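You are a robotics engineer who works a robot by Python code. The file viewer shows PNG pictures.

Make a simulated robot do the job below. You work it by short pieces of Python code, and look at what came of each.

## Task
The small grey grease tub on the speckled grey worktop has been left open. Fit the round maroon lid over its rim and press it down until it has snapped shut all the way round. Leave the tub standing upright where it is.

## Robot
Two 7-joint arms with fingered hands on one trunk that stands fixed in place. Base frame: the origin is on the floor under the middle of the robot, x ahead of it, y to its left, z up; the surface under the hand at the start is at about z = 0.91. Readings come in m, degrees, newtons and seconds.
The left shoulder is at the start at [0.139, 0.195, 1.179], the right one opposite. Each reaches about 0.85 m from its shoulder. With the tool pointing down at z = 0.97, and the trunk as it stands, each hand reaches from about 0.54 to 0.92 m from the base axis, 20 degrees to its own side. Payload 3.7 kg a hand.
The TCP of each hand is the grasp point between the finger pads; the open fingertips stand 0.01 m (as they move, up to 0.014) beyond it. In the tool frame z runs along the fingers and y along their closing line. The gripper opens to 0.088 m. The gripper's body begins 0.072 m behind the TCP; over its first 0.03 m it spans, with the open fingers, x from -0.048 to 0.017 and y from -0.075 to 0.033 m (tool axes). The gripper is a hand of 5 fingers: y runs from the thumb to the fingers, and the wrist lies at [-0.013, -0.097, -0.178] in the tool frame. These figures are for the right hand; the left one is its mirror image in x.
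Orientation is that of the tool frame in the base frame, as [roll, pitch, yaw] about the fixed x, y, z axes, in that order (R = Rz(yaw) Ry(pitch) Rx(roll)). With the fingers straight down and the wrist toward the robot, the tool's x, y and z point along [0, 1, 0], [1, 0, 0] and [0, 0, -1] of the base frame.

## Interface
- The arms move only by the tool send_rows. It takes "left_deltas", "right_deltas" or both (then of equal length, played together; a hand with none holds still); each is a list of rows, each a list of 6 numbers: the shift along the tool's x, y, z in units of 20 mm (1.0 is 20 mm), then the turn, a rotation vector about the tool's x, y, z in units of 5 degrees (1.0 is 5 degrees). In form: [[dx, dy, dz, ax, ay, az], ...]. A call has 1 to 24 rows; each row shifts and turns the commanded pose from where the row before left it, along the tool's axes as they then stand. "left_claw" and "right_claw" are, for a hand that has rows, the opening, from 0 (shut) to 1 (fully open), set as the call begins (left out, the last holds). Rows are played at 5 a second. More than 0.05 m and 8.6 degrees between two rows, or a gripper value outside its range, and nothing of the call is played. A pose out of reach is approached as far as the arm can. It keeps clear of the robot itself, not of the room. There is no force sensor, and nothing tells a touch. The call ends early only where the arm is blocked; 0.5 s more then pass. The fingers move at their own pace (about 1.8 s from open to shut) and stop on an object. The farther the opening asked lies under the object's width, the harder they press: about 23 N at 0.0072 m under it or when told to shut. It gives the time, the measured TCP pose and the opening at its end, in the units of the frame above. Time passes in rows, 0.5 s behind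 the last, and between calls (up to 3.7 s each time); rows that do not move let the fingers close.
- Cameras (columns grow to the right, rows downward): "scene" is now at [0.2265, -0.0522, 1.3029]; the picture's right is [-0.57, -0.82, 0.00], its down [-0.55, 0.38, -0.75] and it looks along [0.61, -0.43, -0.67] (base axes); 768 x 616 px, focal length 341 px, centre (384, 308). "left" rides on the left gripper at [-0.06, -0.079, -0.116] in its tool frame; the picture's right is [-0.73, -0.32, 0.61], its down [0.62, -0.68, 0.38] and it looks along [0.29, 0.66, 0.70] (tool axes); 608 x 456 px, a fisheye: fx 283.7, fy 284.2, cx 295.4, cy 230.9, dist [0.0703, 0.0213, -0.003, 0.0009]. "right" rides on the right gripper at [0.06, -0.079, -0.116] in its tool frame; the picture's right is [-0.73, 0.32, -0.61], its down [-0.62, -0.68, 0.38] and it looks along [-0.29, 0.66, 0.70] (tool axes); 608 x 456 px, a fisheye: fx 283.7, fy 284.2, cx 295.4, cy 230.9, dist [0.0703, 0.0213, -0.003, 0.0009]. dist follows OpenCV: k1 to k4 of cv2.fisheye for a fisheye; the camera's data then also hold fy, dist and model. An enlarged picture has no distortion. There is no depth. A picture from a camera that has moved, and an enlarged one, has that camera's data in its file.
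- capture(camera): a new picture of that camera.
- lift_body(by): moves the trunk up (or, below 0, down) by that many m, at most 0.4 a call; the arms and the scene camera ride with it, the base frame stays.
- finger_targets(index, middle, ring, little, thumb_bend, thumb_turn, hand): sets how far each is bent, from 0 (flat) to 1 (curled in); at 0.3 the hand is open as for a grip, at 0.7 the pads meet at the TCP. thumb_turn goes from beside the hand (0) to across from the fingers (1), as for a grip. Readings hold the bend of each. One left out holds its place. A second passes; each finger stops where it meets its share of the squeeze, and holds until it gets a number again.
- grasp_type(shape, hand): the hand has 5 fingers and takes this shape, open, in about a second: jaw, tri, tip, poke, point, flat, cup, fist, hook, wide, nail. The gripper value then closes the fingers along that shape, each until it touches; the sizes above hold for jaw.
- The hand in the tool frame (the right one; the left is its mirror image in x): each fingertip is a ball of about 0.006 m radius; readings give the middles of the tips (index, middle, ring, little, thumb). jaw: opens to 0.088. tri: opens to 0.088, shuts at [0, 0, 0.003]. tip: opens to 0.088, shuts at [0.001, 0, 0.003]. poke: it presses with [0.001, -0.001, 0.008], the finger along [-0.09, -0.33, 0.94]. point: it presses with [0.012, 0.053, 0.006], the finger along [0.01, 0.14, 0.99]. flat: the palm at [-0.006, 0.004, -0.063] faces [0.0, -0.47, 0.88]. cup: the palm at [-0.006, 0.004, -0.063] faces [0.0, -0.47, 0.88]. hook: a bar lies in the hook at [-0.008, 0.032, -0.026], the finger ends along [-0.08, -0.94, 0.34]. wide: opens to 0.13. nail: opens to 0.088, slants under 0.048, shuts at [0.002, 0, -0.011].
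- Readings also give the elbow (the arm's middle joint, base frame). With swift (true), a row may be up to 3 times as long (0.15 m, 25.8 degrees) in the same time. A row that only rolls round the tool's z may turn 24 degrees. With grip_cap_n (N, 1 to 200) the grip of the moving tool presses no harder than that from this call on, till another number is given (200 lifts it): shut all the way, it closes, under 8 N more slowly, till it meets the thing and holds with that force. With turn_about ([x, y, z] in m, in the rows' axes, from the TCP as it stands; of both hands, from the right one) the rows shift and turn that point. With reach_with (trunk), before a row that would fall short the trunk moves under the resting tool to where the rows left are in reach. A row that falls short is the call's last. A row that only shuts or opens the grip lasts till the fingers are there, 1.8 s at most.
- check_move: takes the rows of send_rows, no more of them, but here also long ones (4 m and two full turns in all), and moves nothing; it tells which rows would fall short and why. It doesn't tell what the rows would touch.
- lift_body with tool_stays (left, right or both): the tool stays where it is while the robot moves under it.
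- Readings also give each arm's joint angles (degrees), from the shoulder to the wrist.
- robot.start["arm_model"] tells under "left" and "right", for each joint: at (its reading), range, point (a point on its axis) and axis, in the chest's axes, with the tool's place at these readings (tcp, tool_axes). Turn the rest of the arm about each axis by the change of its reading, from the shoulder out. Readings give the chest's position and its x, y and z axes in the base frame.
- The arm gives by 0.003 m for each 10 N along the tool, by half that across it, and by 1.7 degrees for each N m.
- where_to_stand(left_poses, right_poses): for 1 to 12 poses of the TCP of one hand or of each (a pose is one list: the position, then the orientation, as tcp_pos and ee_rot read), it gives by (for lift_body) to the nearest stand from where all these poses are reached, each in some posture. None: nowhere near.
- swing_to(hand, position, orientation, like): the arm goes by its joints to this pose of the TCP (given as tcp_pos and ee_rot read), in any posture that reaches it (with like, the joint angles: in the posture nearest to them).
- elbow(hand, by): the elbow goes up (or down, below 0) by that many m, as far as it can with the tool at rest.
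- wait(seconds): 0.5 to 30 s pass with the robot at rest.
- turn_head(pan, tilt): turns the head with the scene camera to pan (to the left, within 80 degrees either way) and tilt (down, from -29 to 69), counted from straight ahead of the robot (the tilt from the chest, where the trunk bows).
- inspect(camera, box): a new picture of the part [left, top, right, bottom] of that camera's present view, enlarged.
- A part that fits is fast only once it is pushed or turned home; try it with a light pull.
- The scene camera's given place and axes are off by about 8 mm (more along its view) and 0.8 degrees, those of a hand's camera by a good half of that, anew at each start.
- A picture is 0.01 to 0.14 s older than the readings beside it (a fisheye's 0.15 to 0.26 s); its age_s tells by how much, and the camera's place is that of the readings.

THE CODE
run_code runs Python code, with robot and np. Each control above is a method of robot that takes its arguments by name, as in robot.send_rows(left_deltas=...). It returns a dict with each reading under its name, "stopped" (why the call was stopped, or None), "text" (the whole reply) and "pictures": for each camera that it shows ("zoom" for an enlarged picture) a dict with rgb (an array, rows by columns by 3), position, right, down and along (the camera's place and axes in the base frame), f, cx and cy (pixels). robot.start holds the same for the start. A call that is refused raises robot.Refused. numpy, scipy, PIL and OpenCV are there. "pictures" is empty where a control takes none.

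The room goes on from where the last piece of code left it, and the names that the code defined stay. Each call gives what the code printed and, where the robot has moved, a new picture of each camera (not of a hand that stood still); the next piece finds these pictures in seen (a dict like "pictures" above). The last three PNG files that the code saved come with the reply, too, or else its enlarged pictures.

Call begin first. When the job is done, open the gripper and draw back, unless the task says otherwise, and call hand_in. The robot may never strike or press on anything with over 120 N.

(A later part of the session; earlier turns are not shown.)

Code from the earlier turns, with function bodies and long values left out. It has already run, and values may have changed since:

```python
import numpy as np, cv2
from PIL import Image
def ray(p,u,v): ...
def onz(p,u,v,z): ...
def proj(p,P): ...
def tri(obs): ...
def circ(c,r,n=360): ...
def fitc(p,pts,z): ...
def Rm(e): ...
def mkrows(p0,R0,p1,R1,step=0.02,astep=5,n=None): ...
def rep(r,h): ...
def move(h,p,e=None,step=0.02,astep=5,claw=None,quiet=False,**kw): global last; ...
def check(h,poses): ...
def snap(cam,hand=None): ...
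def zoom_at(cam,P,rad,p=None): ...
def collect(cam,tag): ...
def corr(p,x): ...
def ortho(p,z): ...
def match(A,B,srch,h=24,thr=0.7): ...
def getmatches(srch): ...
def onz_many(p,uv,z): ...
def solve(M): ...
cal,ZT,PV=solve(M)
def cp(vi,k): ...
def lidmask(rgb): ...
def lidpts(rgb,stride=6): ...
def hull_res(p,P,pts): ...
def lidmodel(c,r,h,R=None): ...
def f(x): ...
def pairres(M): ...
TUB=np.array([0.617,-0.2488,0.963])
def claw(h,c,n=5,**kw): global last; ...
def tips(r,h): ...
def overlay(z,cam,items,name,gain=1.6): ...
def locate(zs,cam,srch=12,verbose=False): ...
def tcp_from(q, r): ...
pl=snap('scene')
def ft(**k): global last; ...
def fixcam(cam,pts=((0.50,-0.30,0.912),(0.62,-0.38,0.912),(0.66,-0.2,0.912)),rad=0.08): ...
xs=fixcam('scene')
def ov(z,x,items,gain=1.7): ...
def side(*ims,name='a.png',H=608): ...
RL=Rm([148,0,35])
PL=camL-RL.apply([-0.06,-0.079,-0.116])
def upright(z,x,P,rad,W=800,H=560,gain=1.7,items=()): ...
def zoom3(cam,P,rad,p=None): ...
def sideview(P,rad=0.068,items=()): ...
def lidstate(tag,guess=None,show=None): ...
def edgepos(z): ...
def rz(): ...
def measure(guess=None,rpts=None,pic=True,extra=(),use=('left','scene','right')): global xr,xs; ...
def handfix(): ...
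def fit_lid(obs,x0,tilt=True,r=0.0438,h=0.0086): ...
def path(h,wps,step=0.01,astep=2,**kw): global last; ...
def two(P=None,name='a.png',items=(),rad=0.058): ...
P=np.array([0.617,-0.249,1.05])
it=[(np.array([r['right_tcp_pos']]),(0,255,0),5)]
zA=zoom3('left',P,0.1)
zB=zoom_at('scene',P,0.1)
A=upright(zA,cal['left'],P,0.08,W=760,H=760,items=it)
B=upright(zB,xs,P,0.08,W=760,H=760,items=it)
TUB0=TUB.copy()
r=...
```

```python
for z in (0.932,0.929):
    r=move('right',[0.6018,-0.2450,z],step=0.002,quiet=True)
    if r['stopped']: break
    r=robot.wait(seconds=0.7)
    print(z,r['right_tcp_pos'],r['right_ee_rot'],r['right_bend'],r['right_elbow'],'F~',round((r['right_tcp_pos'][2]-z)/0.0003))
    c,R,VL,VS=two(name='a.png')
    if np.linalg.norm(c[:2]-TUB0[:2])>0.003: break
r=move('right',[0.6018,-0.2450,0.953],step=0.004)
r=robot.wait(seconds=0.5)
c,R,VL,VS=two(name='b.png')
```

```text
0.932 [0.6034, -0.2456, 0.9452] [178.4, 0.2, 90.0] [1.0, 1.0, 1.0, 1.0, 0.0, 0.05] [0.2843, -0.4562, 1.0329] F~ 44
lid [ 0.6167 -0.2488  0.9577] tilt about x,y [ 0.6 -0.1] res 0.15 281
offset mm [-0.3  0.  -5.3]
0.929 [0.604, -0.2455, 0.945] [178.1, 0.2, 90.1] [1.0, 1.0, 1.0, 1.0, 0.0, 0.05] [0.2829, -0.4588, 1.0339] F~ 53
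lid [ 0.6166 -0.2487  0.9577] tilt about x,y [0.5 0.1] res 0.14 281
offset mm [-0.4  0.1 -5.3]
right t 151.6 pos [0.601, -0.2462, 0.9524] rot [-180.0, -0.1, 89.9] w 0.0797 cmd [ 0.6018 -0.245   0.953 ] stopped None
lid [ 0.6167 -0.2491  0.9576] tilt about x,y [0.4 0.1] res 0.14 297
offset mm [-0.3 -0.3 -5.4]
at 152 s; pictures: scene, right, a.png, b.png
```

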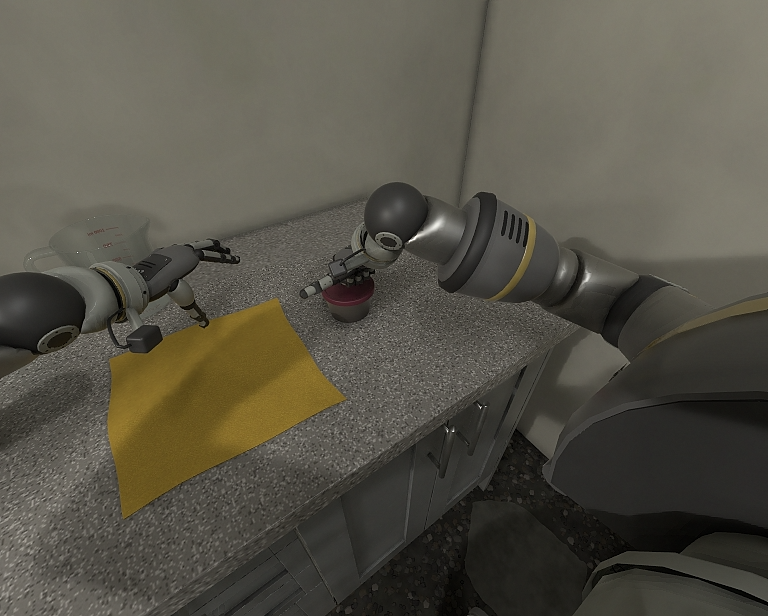

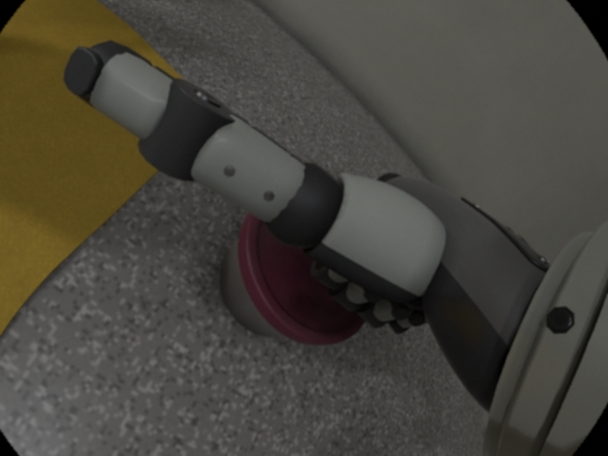

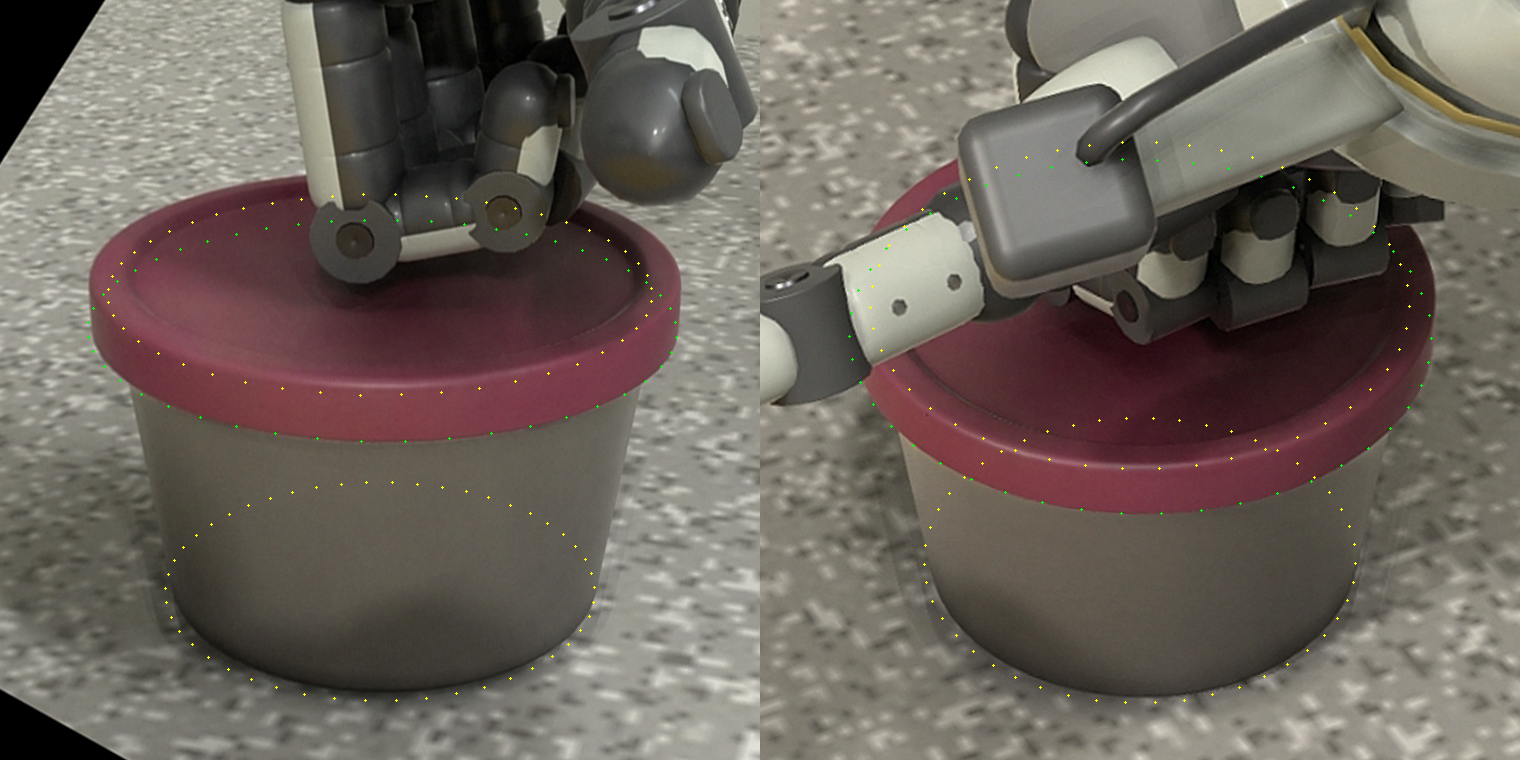

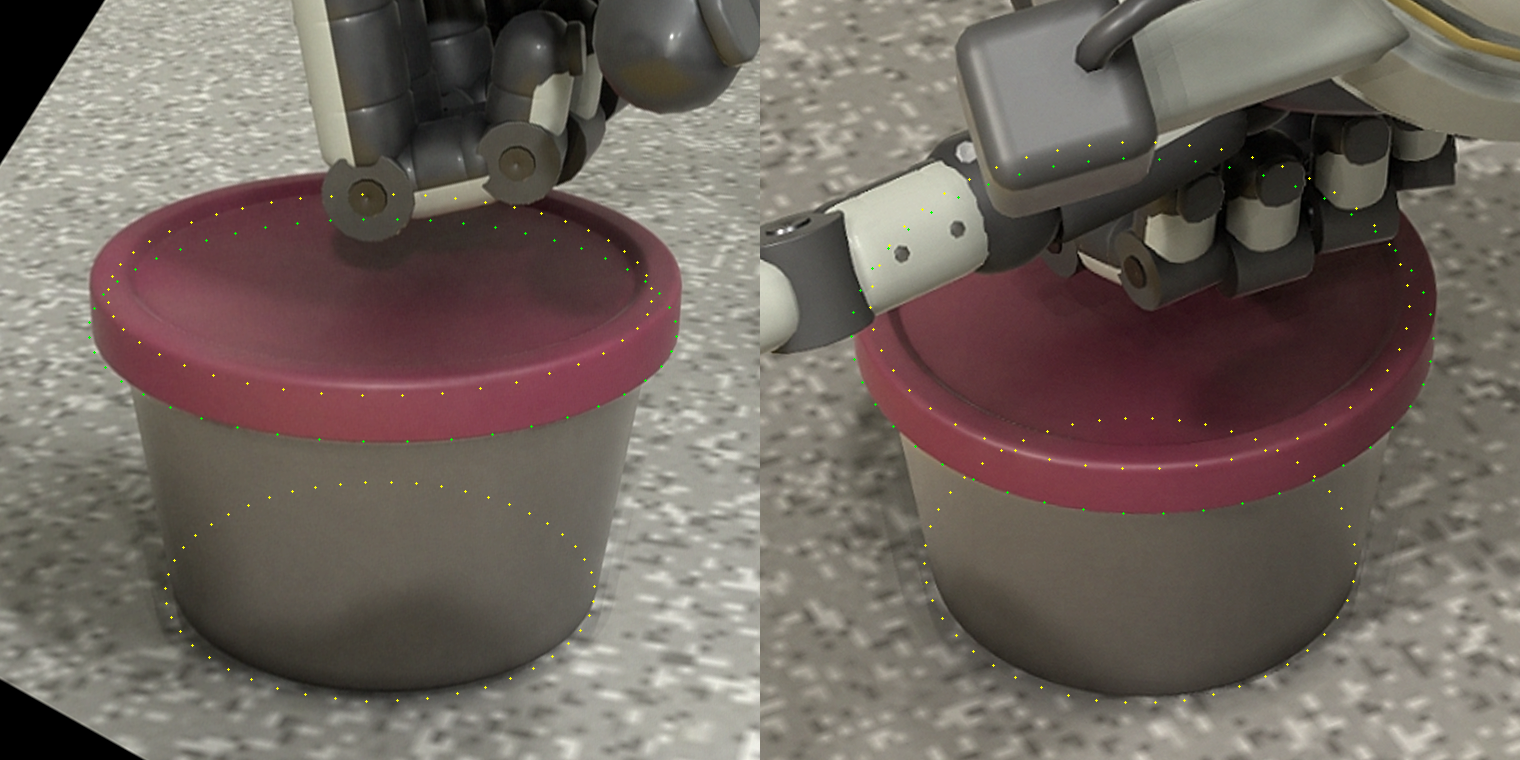

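```python
ctr=np.array([0.6013,-0.2425])
for k in range(6):
    a=np.radians(60*k);xy=ctr+0.024*np.array([np.cos(a),np.sin(a)])
    r=move('right',[*xy,0.954],step=0.01,quiet=True)
    r=move('right',[*xy,0.947],step=0.004,quiet=True)
    r=move('right',[*xy,0.9335],step=0.003,quiet=True)
    if r['stopped']: break
    r=robot.wait(seconds=0.7)
    print(k,r['right_tcp_pos'],r['right_ee_rot'],r['right_elbow'],'F~',round((r['right_tcp_pos'][2]-0.9335)/0.0003))
    c,R,VL,VS=two(name='p%d.png'%(k%2))
    r=move('right',[*xy,0.954],step=0.005,quiet=True)
    if np.linalg.norm(c[:2]-TUB0[:2])>0.003 or R.magnitude()>0.04: print('moved');break
r=move('right',[0.6018,-0.245,1.02],step=0.012)
c,R,VL,VS=two(name='b.png')
```

```text
0 [0.6275, -0.2436, 0.945] [178.4, 0.2, 89.9] [0.299, -0.4437, 1.0284] F~ 38
lid [ 0.6167 -0.2493  0.9576] tilt about x,y [0.3 0.5] res 0.17 311
offset mm [-0.3 -0.5 -5.4]
1 [0.6145, -0.2235, 0.9462] [178.5, 0.1, 90.0] [0.304, -0.4382, 1.0199] F~ 42
lid [ 0.6167 -0.2496  0.9578] tilt about x,y [0.1 0.1] res 0.13 280
offset mm [-0.3 -0.8 -5.2]
2 [0.5898, -0.2235, 0.9444] [178.6, 0.2, 89.8] [0.2906, -0.4533, 1.027] F~ 36
lid [ 0.6166 -0.2493  0.9576] tilt about x,y [ 0.3 -0.3] res 0.12 251
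offset mm [-0.4 -0.5 -5.4]
3 [0.5789, -0.2444, 0.9442] [178.4, 0.0, 89.9] [0.2697, -0.469, 1.0357] F~ 36
lid [ 0.6164 -0.2501  0.9574] tilt about x,y [ 0.3 -0.3] res 0.14 234
offset mm [-0.6 -1.3 -5.6]
4 [0.5918, -0.2652, 0.9449] [178.4, 0.1, 90.0] [0.2644, -0.4718, 1.0393] F~ 38
lid [ 0.616  -0.2489  0.9578] tilt about x,y [ 0.9 -0.3] res 0.12 263
offset mm [-1.  -0.1 -5.2]
5 [0.614, -0.2657, 0.946] [178.4, 0.1, 89.8] [0.2788, -0.4599, 1.0318] F~ 42
lid [ 0.6158 -0.2496  0.9577] tilt about x,y [0.6 0.2] res 0.15 303
offset mm [-1.2 -0.8 -5.3]
right t 184.7 pos [0.6013, -0.2472, 1.0207] rot [180.0, -0.1, 89.9] w 0.0797 cmd [ 0.6018 -0.245   1.02  ] stopped None
lid [ 0.6157 -0.2497  0.9577] tilt about x,y [0.2 0.2] res 0.11 413
offset mm [-1.3 -0.9 -5.3]
at 185 s; pictures: scene, right, p0.png, p1.png, b.png
```

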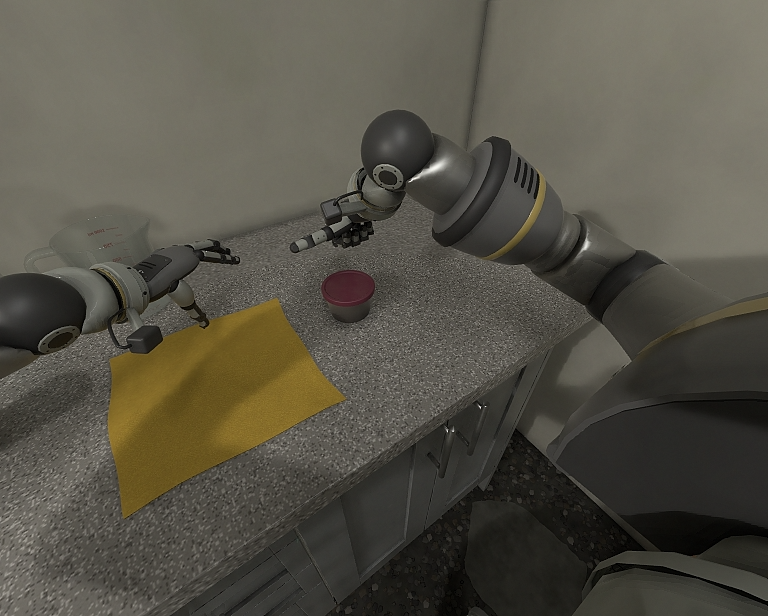

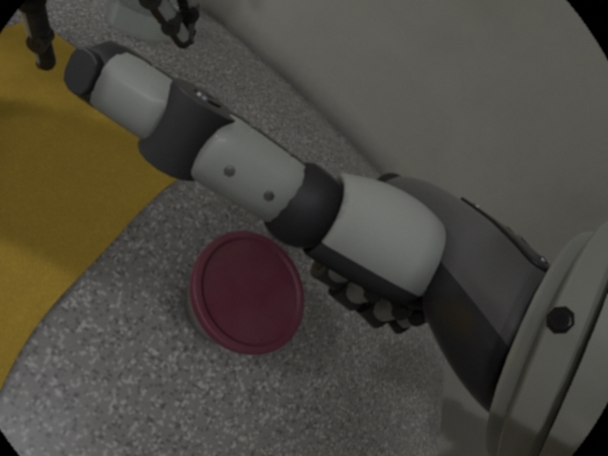

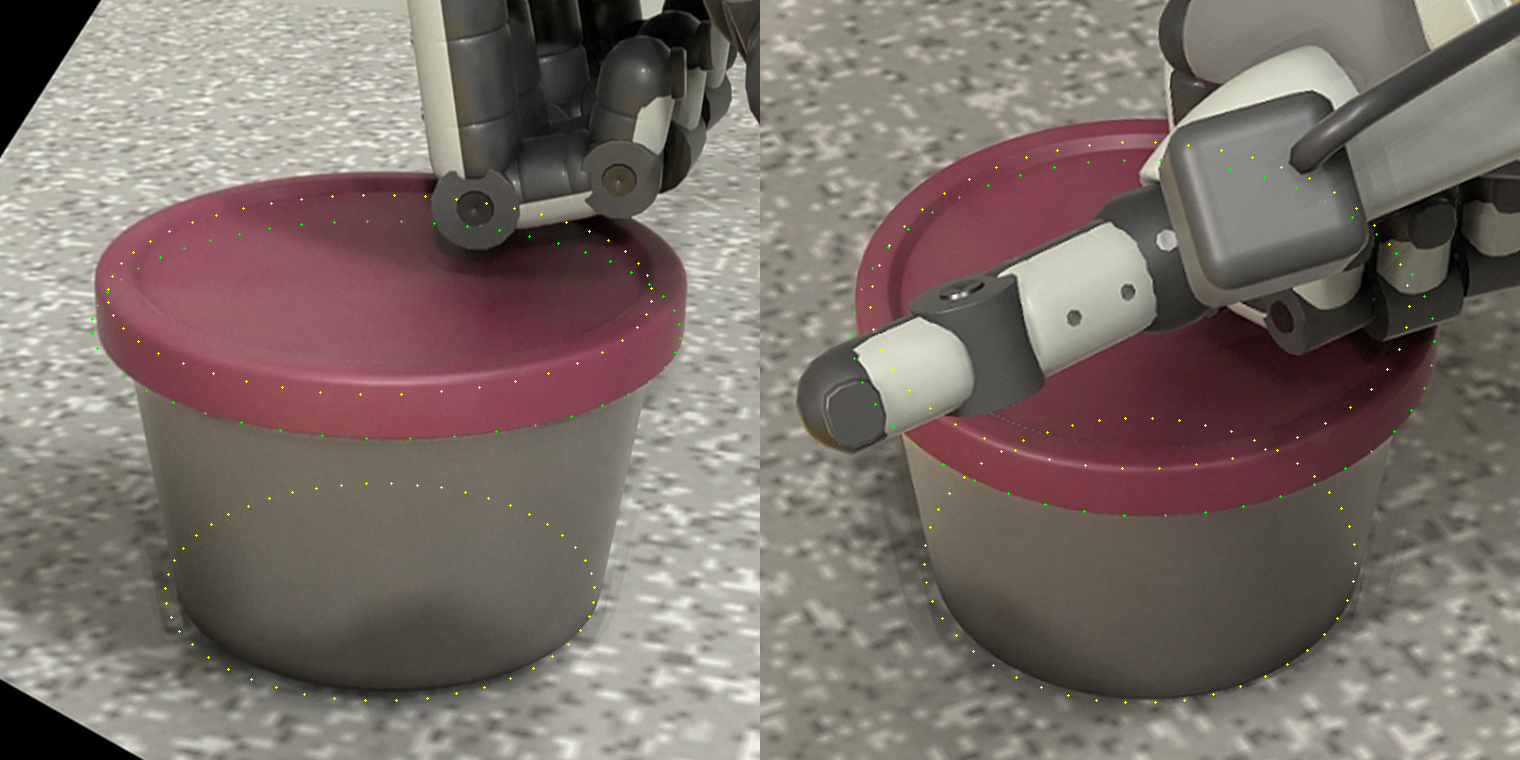

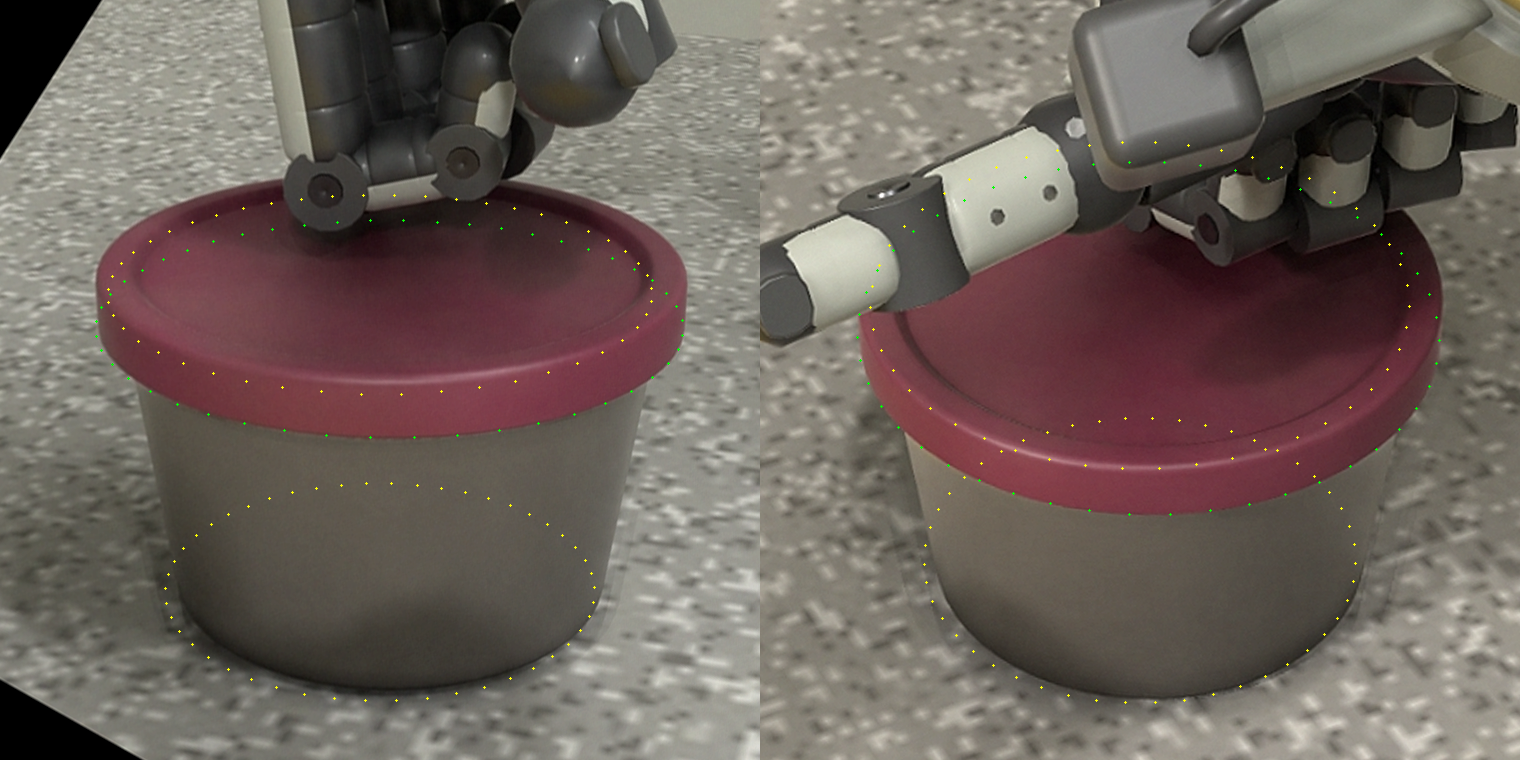

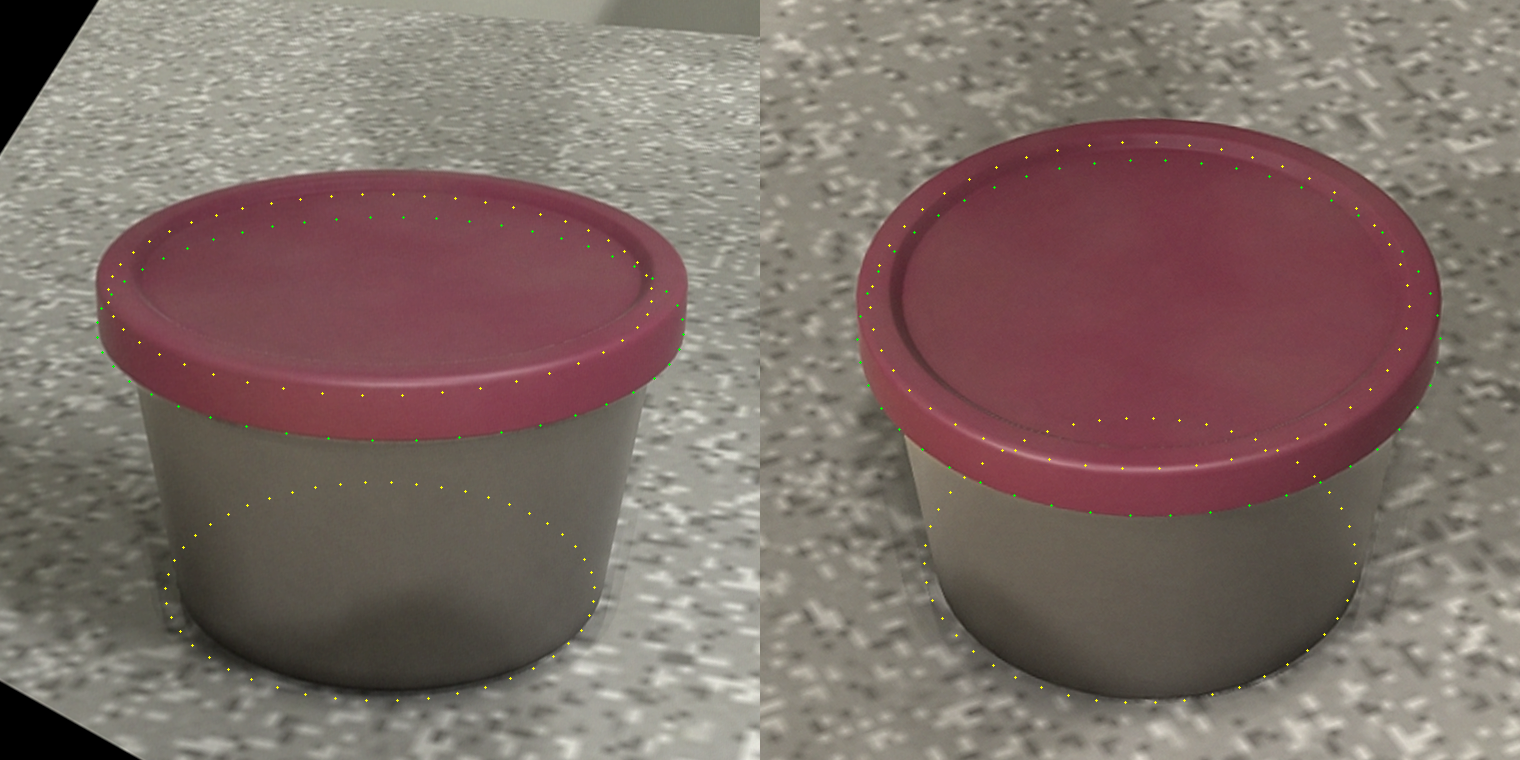

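```python
r=robot.grasp_type(shape='wide',hand='right');robot.wait(seconds=1.5)
claw('right',0.8,6)
r=move('right',[0.6165,-0.2465,0.99],[180,0,90],step=0.012)
r=move('right',[0.6165,-0.2465,0.9645],step=0.006);print(tips(r,'right').round(4))
r=claw('right',0.6,10,grip_cap_n=9);print(tips(r,'right').round(4))
c,R,VL,VS=two(name='a.png')
r=move('right',[0.6165,-0.2465,0.9695],step=0.0015);robot.wait(seconds=0.5)
c,R,VL,VS=two(name='b.png')
```

```text
0.8 0.1041 [0.26, 0.25, 0.24, 0.18, 0.0, 1.0] [[0.0056, 0.057, -0.0026], [-0.0094, 0.0574, 0.0], [-0.0234, 0.0583, -0.0045], [-0.0356, 0.0557, -0.0222], [-0.0003, -0.058, -0.0032]] [0.6015, -0.2466, 1.0205] [180.0, -0.1, 89.9]
right t 191.3 pos [0.617, -0.2489, 0.9902] rot [180.0, -0.1, 89.9] w 0.1041 cmd [ 0.6165 -0.2465  0.99  ] stopped None
right t 192.7 pos [0.6163, -0.2478, 0.9652] rot [-179.9, -0.1, 89.9] w 0.1041 cmd [ 0.6165 -0.2465  0.9645] stopped None
[[ 0.6733 -0.2423  0.9677]
 [ 0.6737 -0.2573  0.9651]
 [ 0.6746 -0.2713  0.9696]
 [ 0.672  -0.2835  0.9872]
 [ 0.5583 -0.248   0.9685]]
0.6 0.0799 [0.31, 0.33, 0.37, 0.39, 0.34, 0.97] [[0.005, 0.0485, 0.0032], [-0.0099, 0.0473, 0.0028], [-0.0227, 0.0429, 0.0001], [-0.036, 0.0423, -0.0127], [-0.0002, -0.0493, 0.0017]] [0.617, -0.2484, 0.9667] [180.0, -0.1, 89.9]
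[[ 0.6655 -0.2435  0.9635]
 [ 0.6643 -0.2584  0.9639]
 [ 0.6599 -0.2712  0.9666]
 [ 0.6592 -0.2845  0.9793]
 [ 0.5677 -0.2485  0.965 ]]
lid [ 0.6118 -0.2502  0.9576] tilt about x,y [ 0.2 -0.1] res 0.13 311
offset mm [-5.2 -1.4 -5.4]
right t 196.9 pos [0.6173, -0.249, 0.969] rot [180.0, -0.1, 89.9] w 0.0851 cmd [ 0.6165 -0.2465  0.9695] stopped None
lid [ 0.6115 -0.2504  0.959 ] tilt about x,y [-2.4 -0.5] res 0.11 297
offset mm [-5.5 -1.6 -4. ]
at 197 s; pictures: scene, right, a.png, b.png
```

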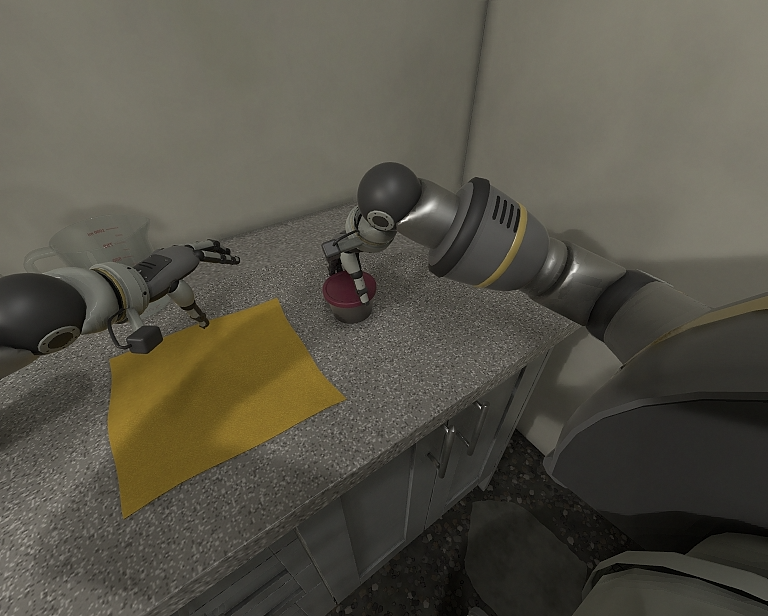

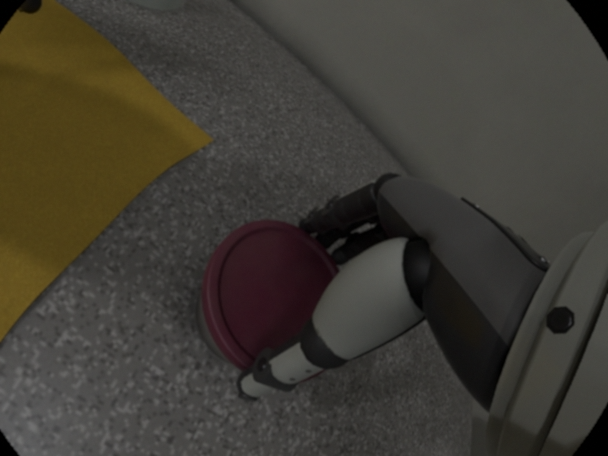

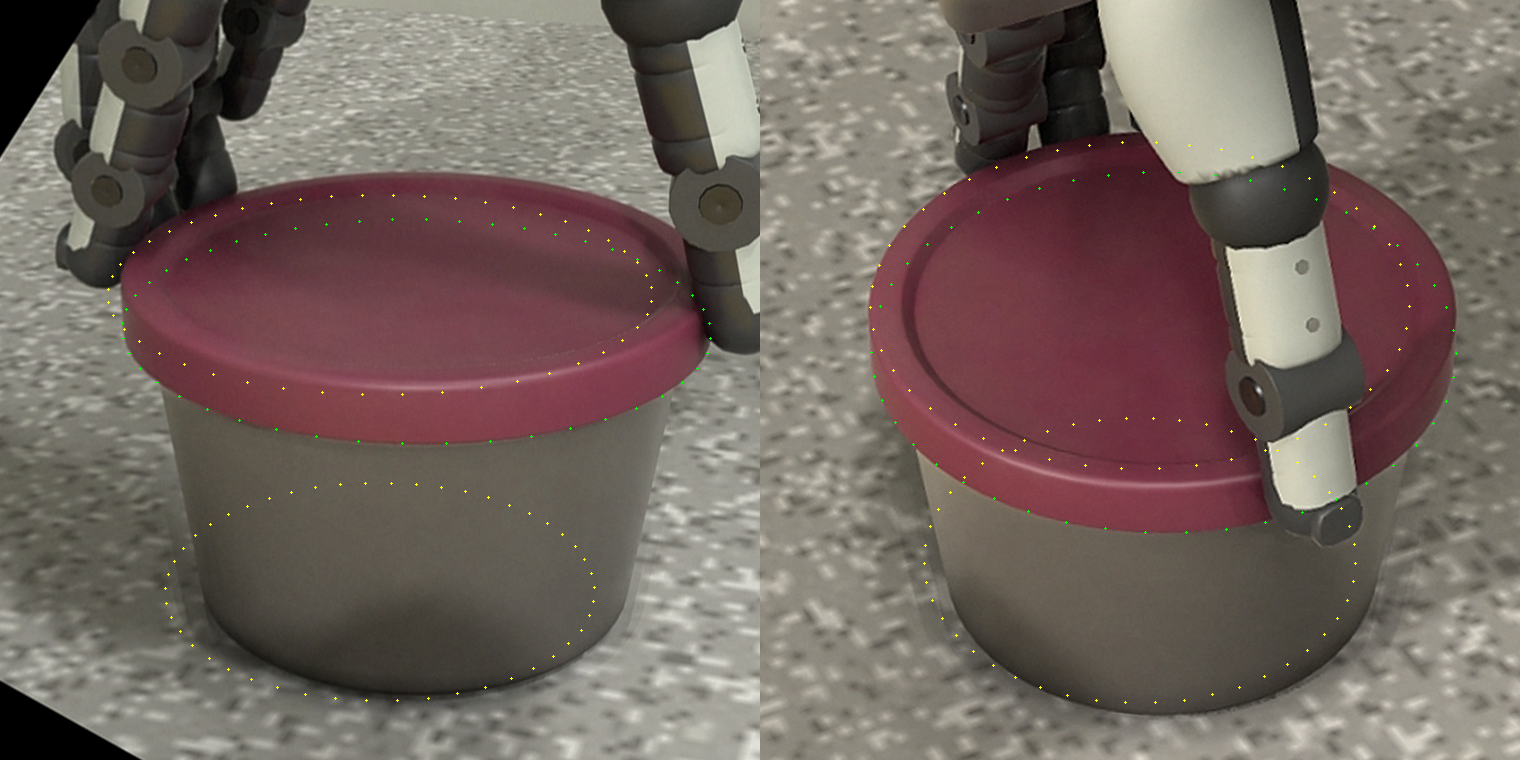

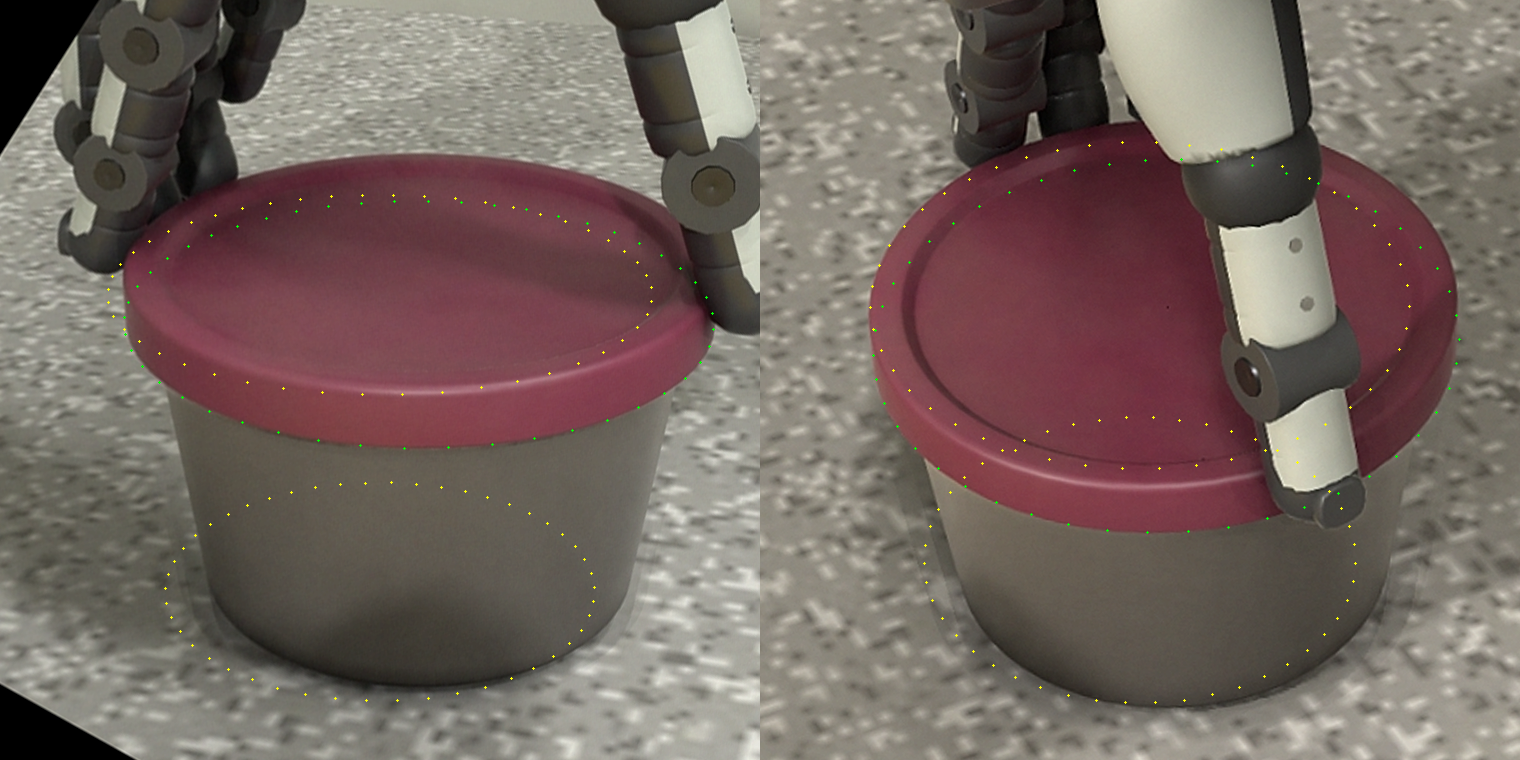

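```python
r=move('right',[0.6165,-0.2465,0.9735],step=0.002);robot.wait(seconds=0.5)
c,R,VL,VS=two(name='b.png')
it=[(R.apply(circ([0,0,ZT-0.9576+0.001],0.0335,48))+c,(255,0,255),1)]
P=TUB+[-0.004,0,-0.018]
Image.fromarray(np.hstack([upright(VL[0],VL[1],P,0.058,W=760,H=760,items=it),upright(VS[0],VS[1],P,0.058,W=760,H=760,items=it)])).save('b.png')
```

```text
right t 198.1 pos [0.6169, -0.2483, 0.9725] rot [-179.9, -0.1, 89.9] w 0.0838 cmd [ 0.6165 -0.2465  0.9735] stopped None
lid [ 0.6118 -0.2505  0.9638] tilt about x,y [-2.  -0.9] res 0.1 298
offset mm [-5.2 -1.7  0.8]
at 199 s; pictures: scene, right, b.png
```

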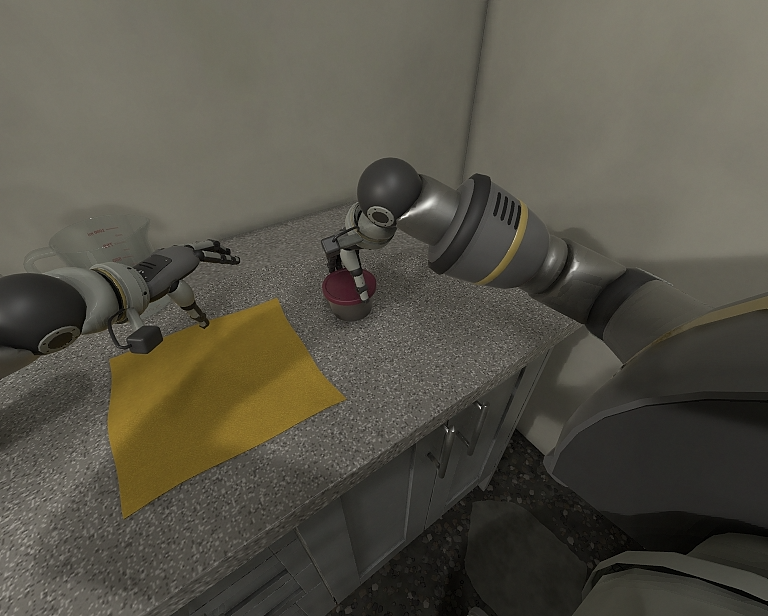

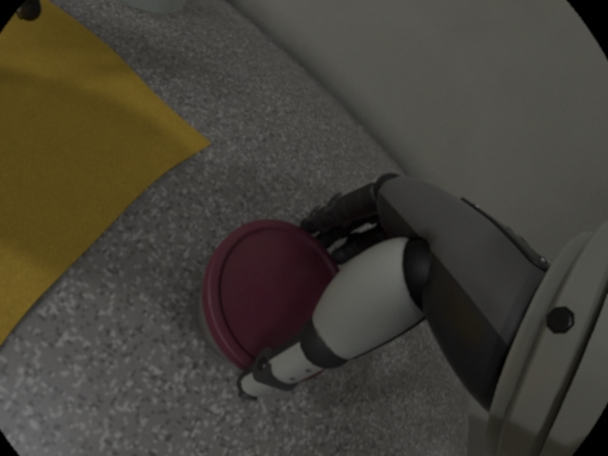

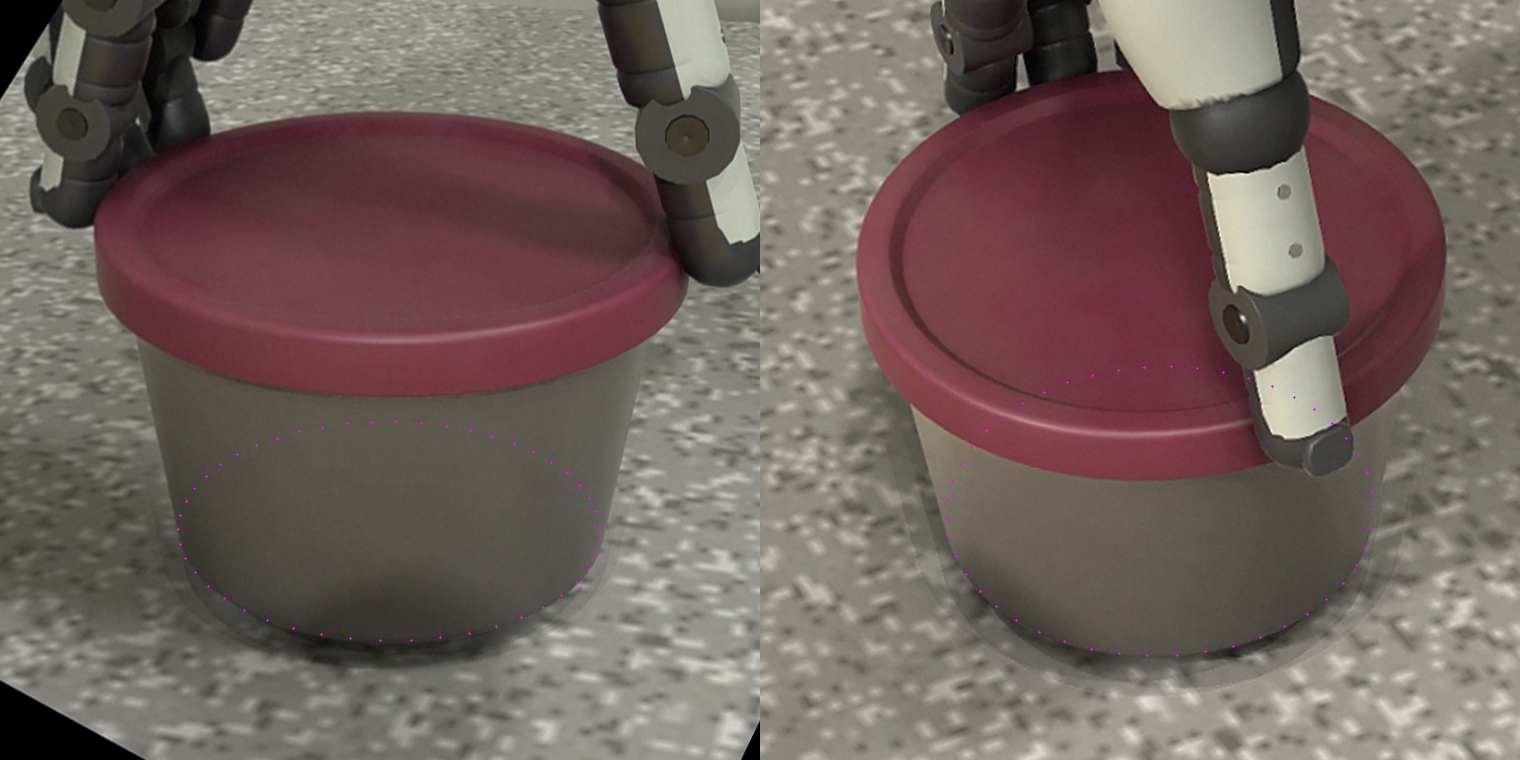

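```python
r=move('right',[0.6207,-0.2440,0.9715],step=0.003)
r=move('right',[0.6207,-0.2440,0.9660],step=0.0015);robot.wait(seconds=0.5)
c,R,VL,VS=two(name='a.png')
claw('right',0.9,8,grip_cap_n=200)
r=move('right',[0.6207,-0.2440,1.04],step=0.008);robot.wait(seconds=1)
c,R,VL,VS=two(name='b.png')
```

```text
right t 199.4 pos [0.6209, -0.2445, 0.9709] rot [-179.9, -0.1, 89.8] w 0.0852 cmd [ 0.6207 -0.244   0.9715] stopped None
right t 200.4 pos [0.6219, -0.2463, 0.9678] rot [180.0, -0.1, 89.9] w 0.0861 cmd [ 0.6207 -0.244   0.966 ] stopped None
lid [ 0.6164 -0.2476  0.9579] tilt about x,y [ 0.1 -0.6] res 0.12 298
offset mm [-0.6  1.2 -5.1]
0.9 0.1194 [0.19, 0.2, 0.18, 0.09, 0.0, 1.0] [[0.0054, 0.0644, -0.0065], [-0.0088, 0.0656, -0.0061], [-0.0233, 0.0651, -0.0091], [-0.037, 0.0598, -0.0256], [0.0002, -0.0651, -0.0084]] [0.6203, -0.2457, 0.9655] [180.0, -0.1, 89.9]
right t 206.1 pos [0.6209, -0.2443, 1.0399] rot [180.0, -0.1, 89.9] w 0.1194 cmd [ 0.6207 -0.244   1.04  ] stopped None
lid [ 0.6157 -0.2473  0.9577] tilt about x,y [0.1 0.2] res 0.11 415
offset mm [-1.3  1.5 -5.3]
at 207 s; pictures: scene, right, a.png, b.png
```

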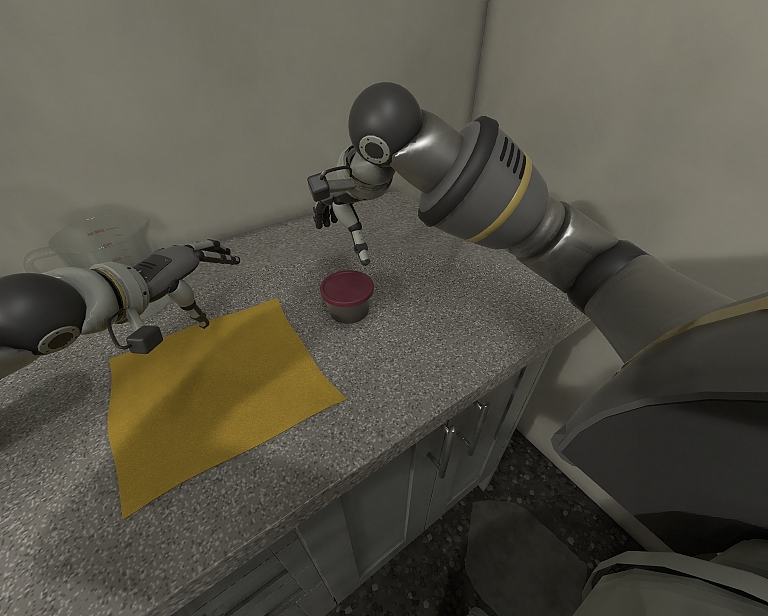

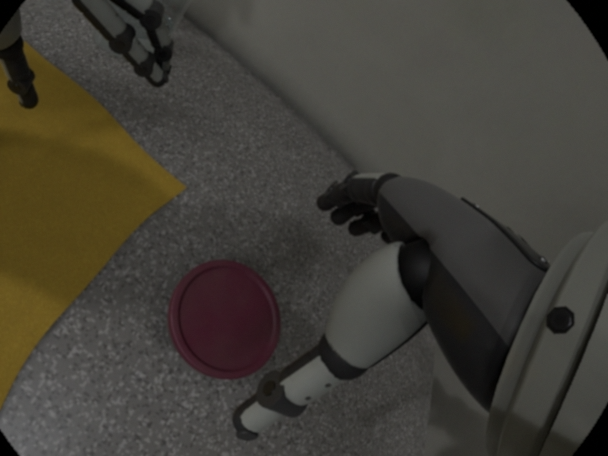

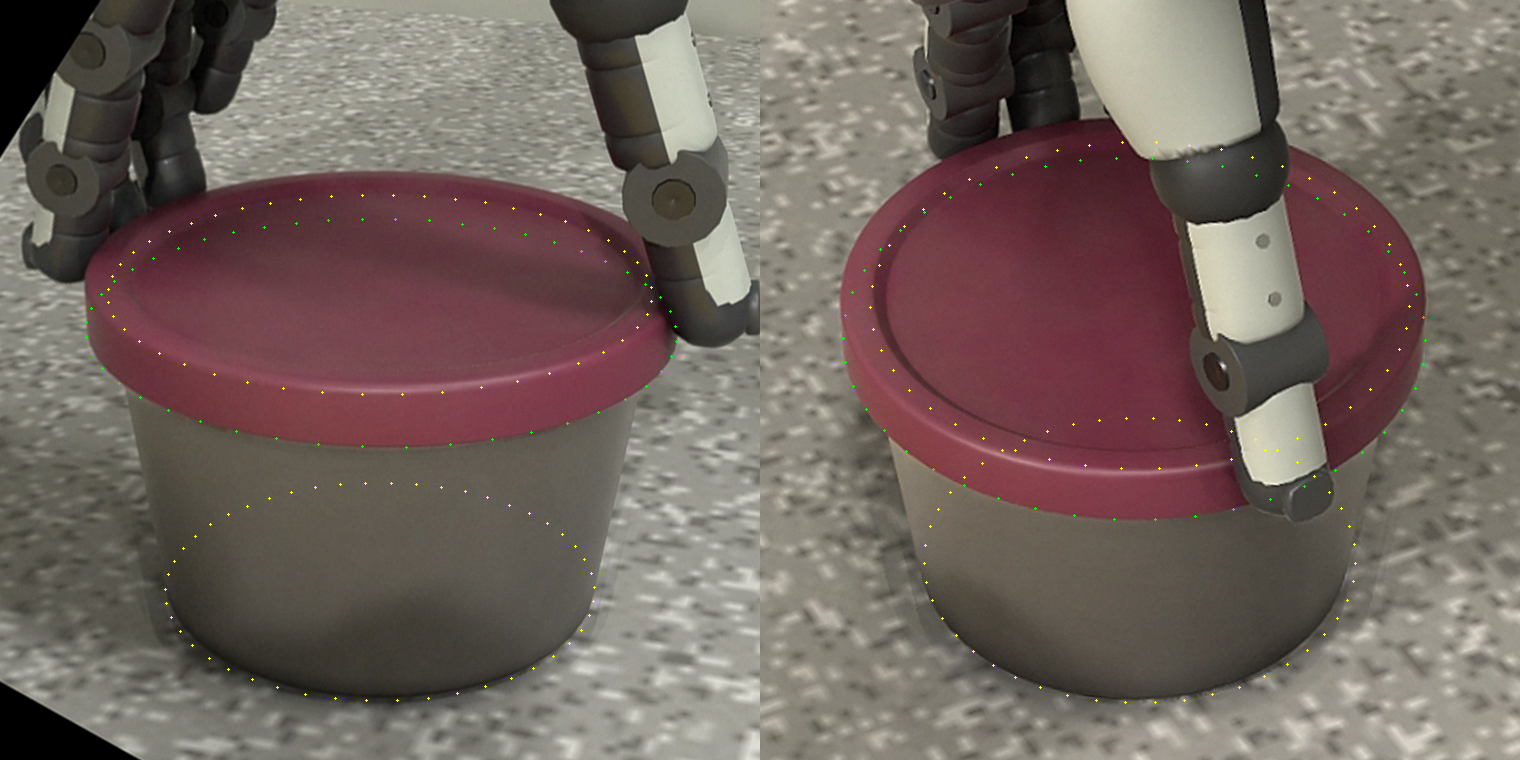

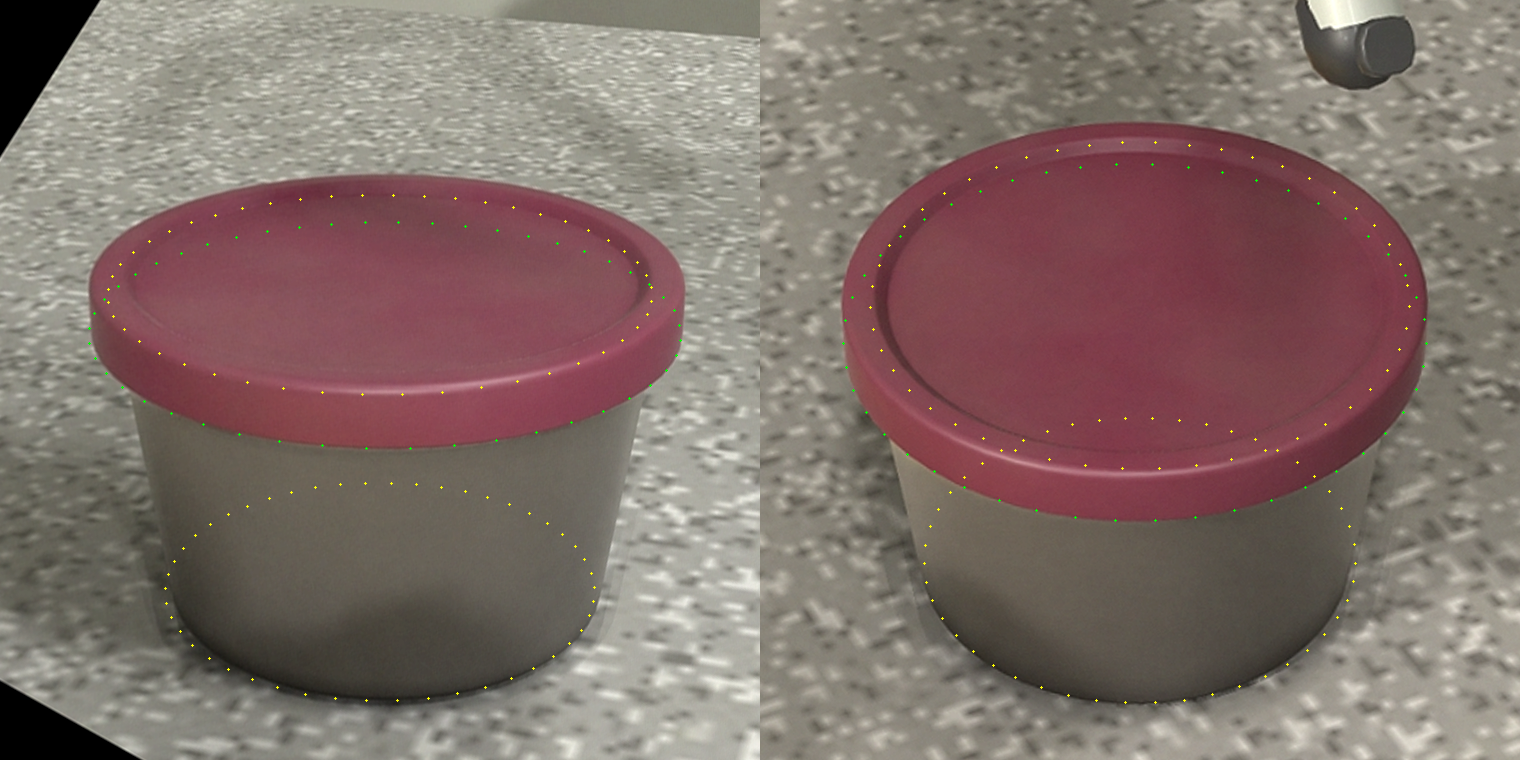

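```python
r=move('right',[0.60,-0.29,1.12],step=0.015)
r=move('right',[0.52,-0.42,1.15],step=0.015)
r=robot.grasp_type(shape='jaw',hand='right')
for p,e in [(PL+[0,0,0.08],RL),([0.57,-0.01,1.17],[170,0,70])]:
    r=move('left',p,e,step=0.015)
robot.wait(seconds=2)
zf=zoom_at('scene',TUB-[0,0,0.02],0.08)
Image.fromarray(cv2.convertScaleAbs(zf['rgb'],alpha=1.6)).save('a.png')
r=robot.turn_head(pan=15,tilt=38);pl2=snap('scene')
Image.fromarray(np.hstack([pl['rgb'],pl2['rgb']])).save('b.png')
r=robot.turn_head(pan=-34.7,tilt=41.7)
```

```text
right t 209.0 pos [0.5993, -0.291, 1.1191] rot [180.0, -0.1, 89.9] w 0.1194 cmd [ 0.6  -0.29  1.12] stopped None
right t 211.7 pos [0.5215, -0.4199, 1.1505] rot [-179.9, -0.1, 89.9] w 0.1194 cmd [ 0.52 -0.42  1.15] stopped None
left t 214.2 pos [0.6694, -0.0687, 1.0847] rot [148.2, 0.0, 35.0] w 0.0875 cmd [ 0.6678 -0.0658  1.0855] stopped None
left t 217.0 pos [0.5706, -0.0106, 1.1685] rot [170.0, 0.3, 69.8] w 0.0875 cmd [ 0.57 -0.01  1.17] stopped None
at 226 s; pictures: scene, right, left, a.png, b.png
```

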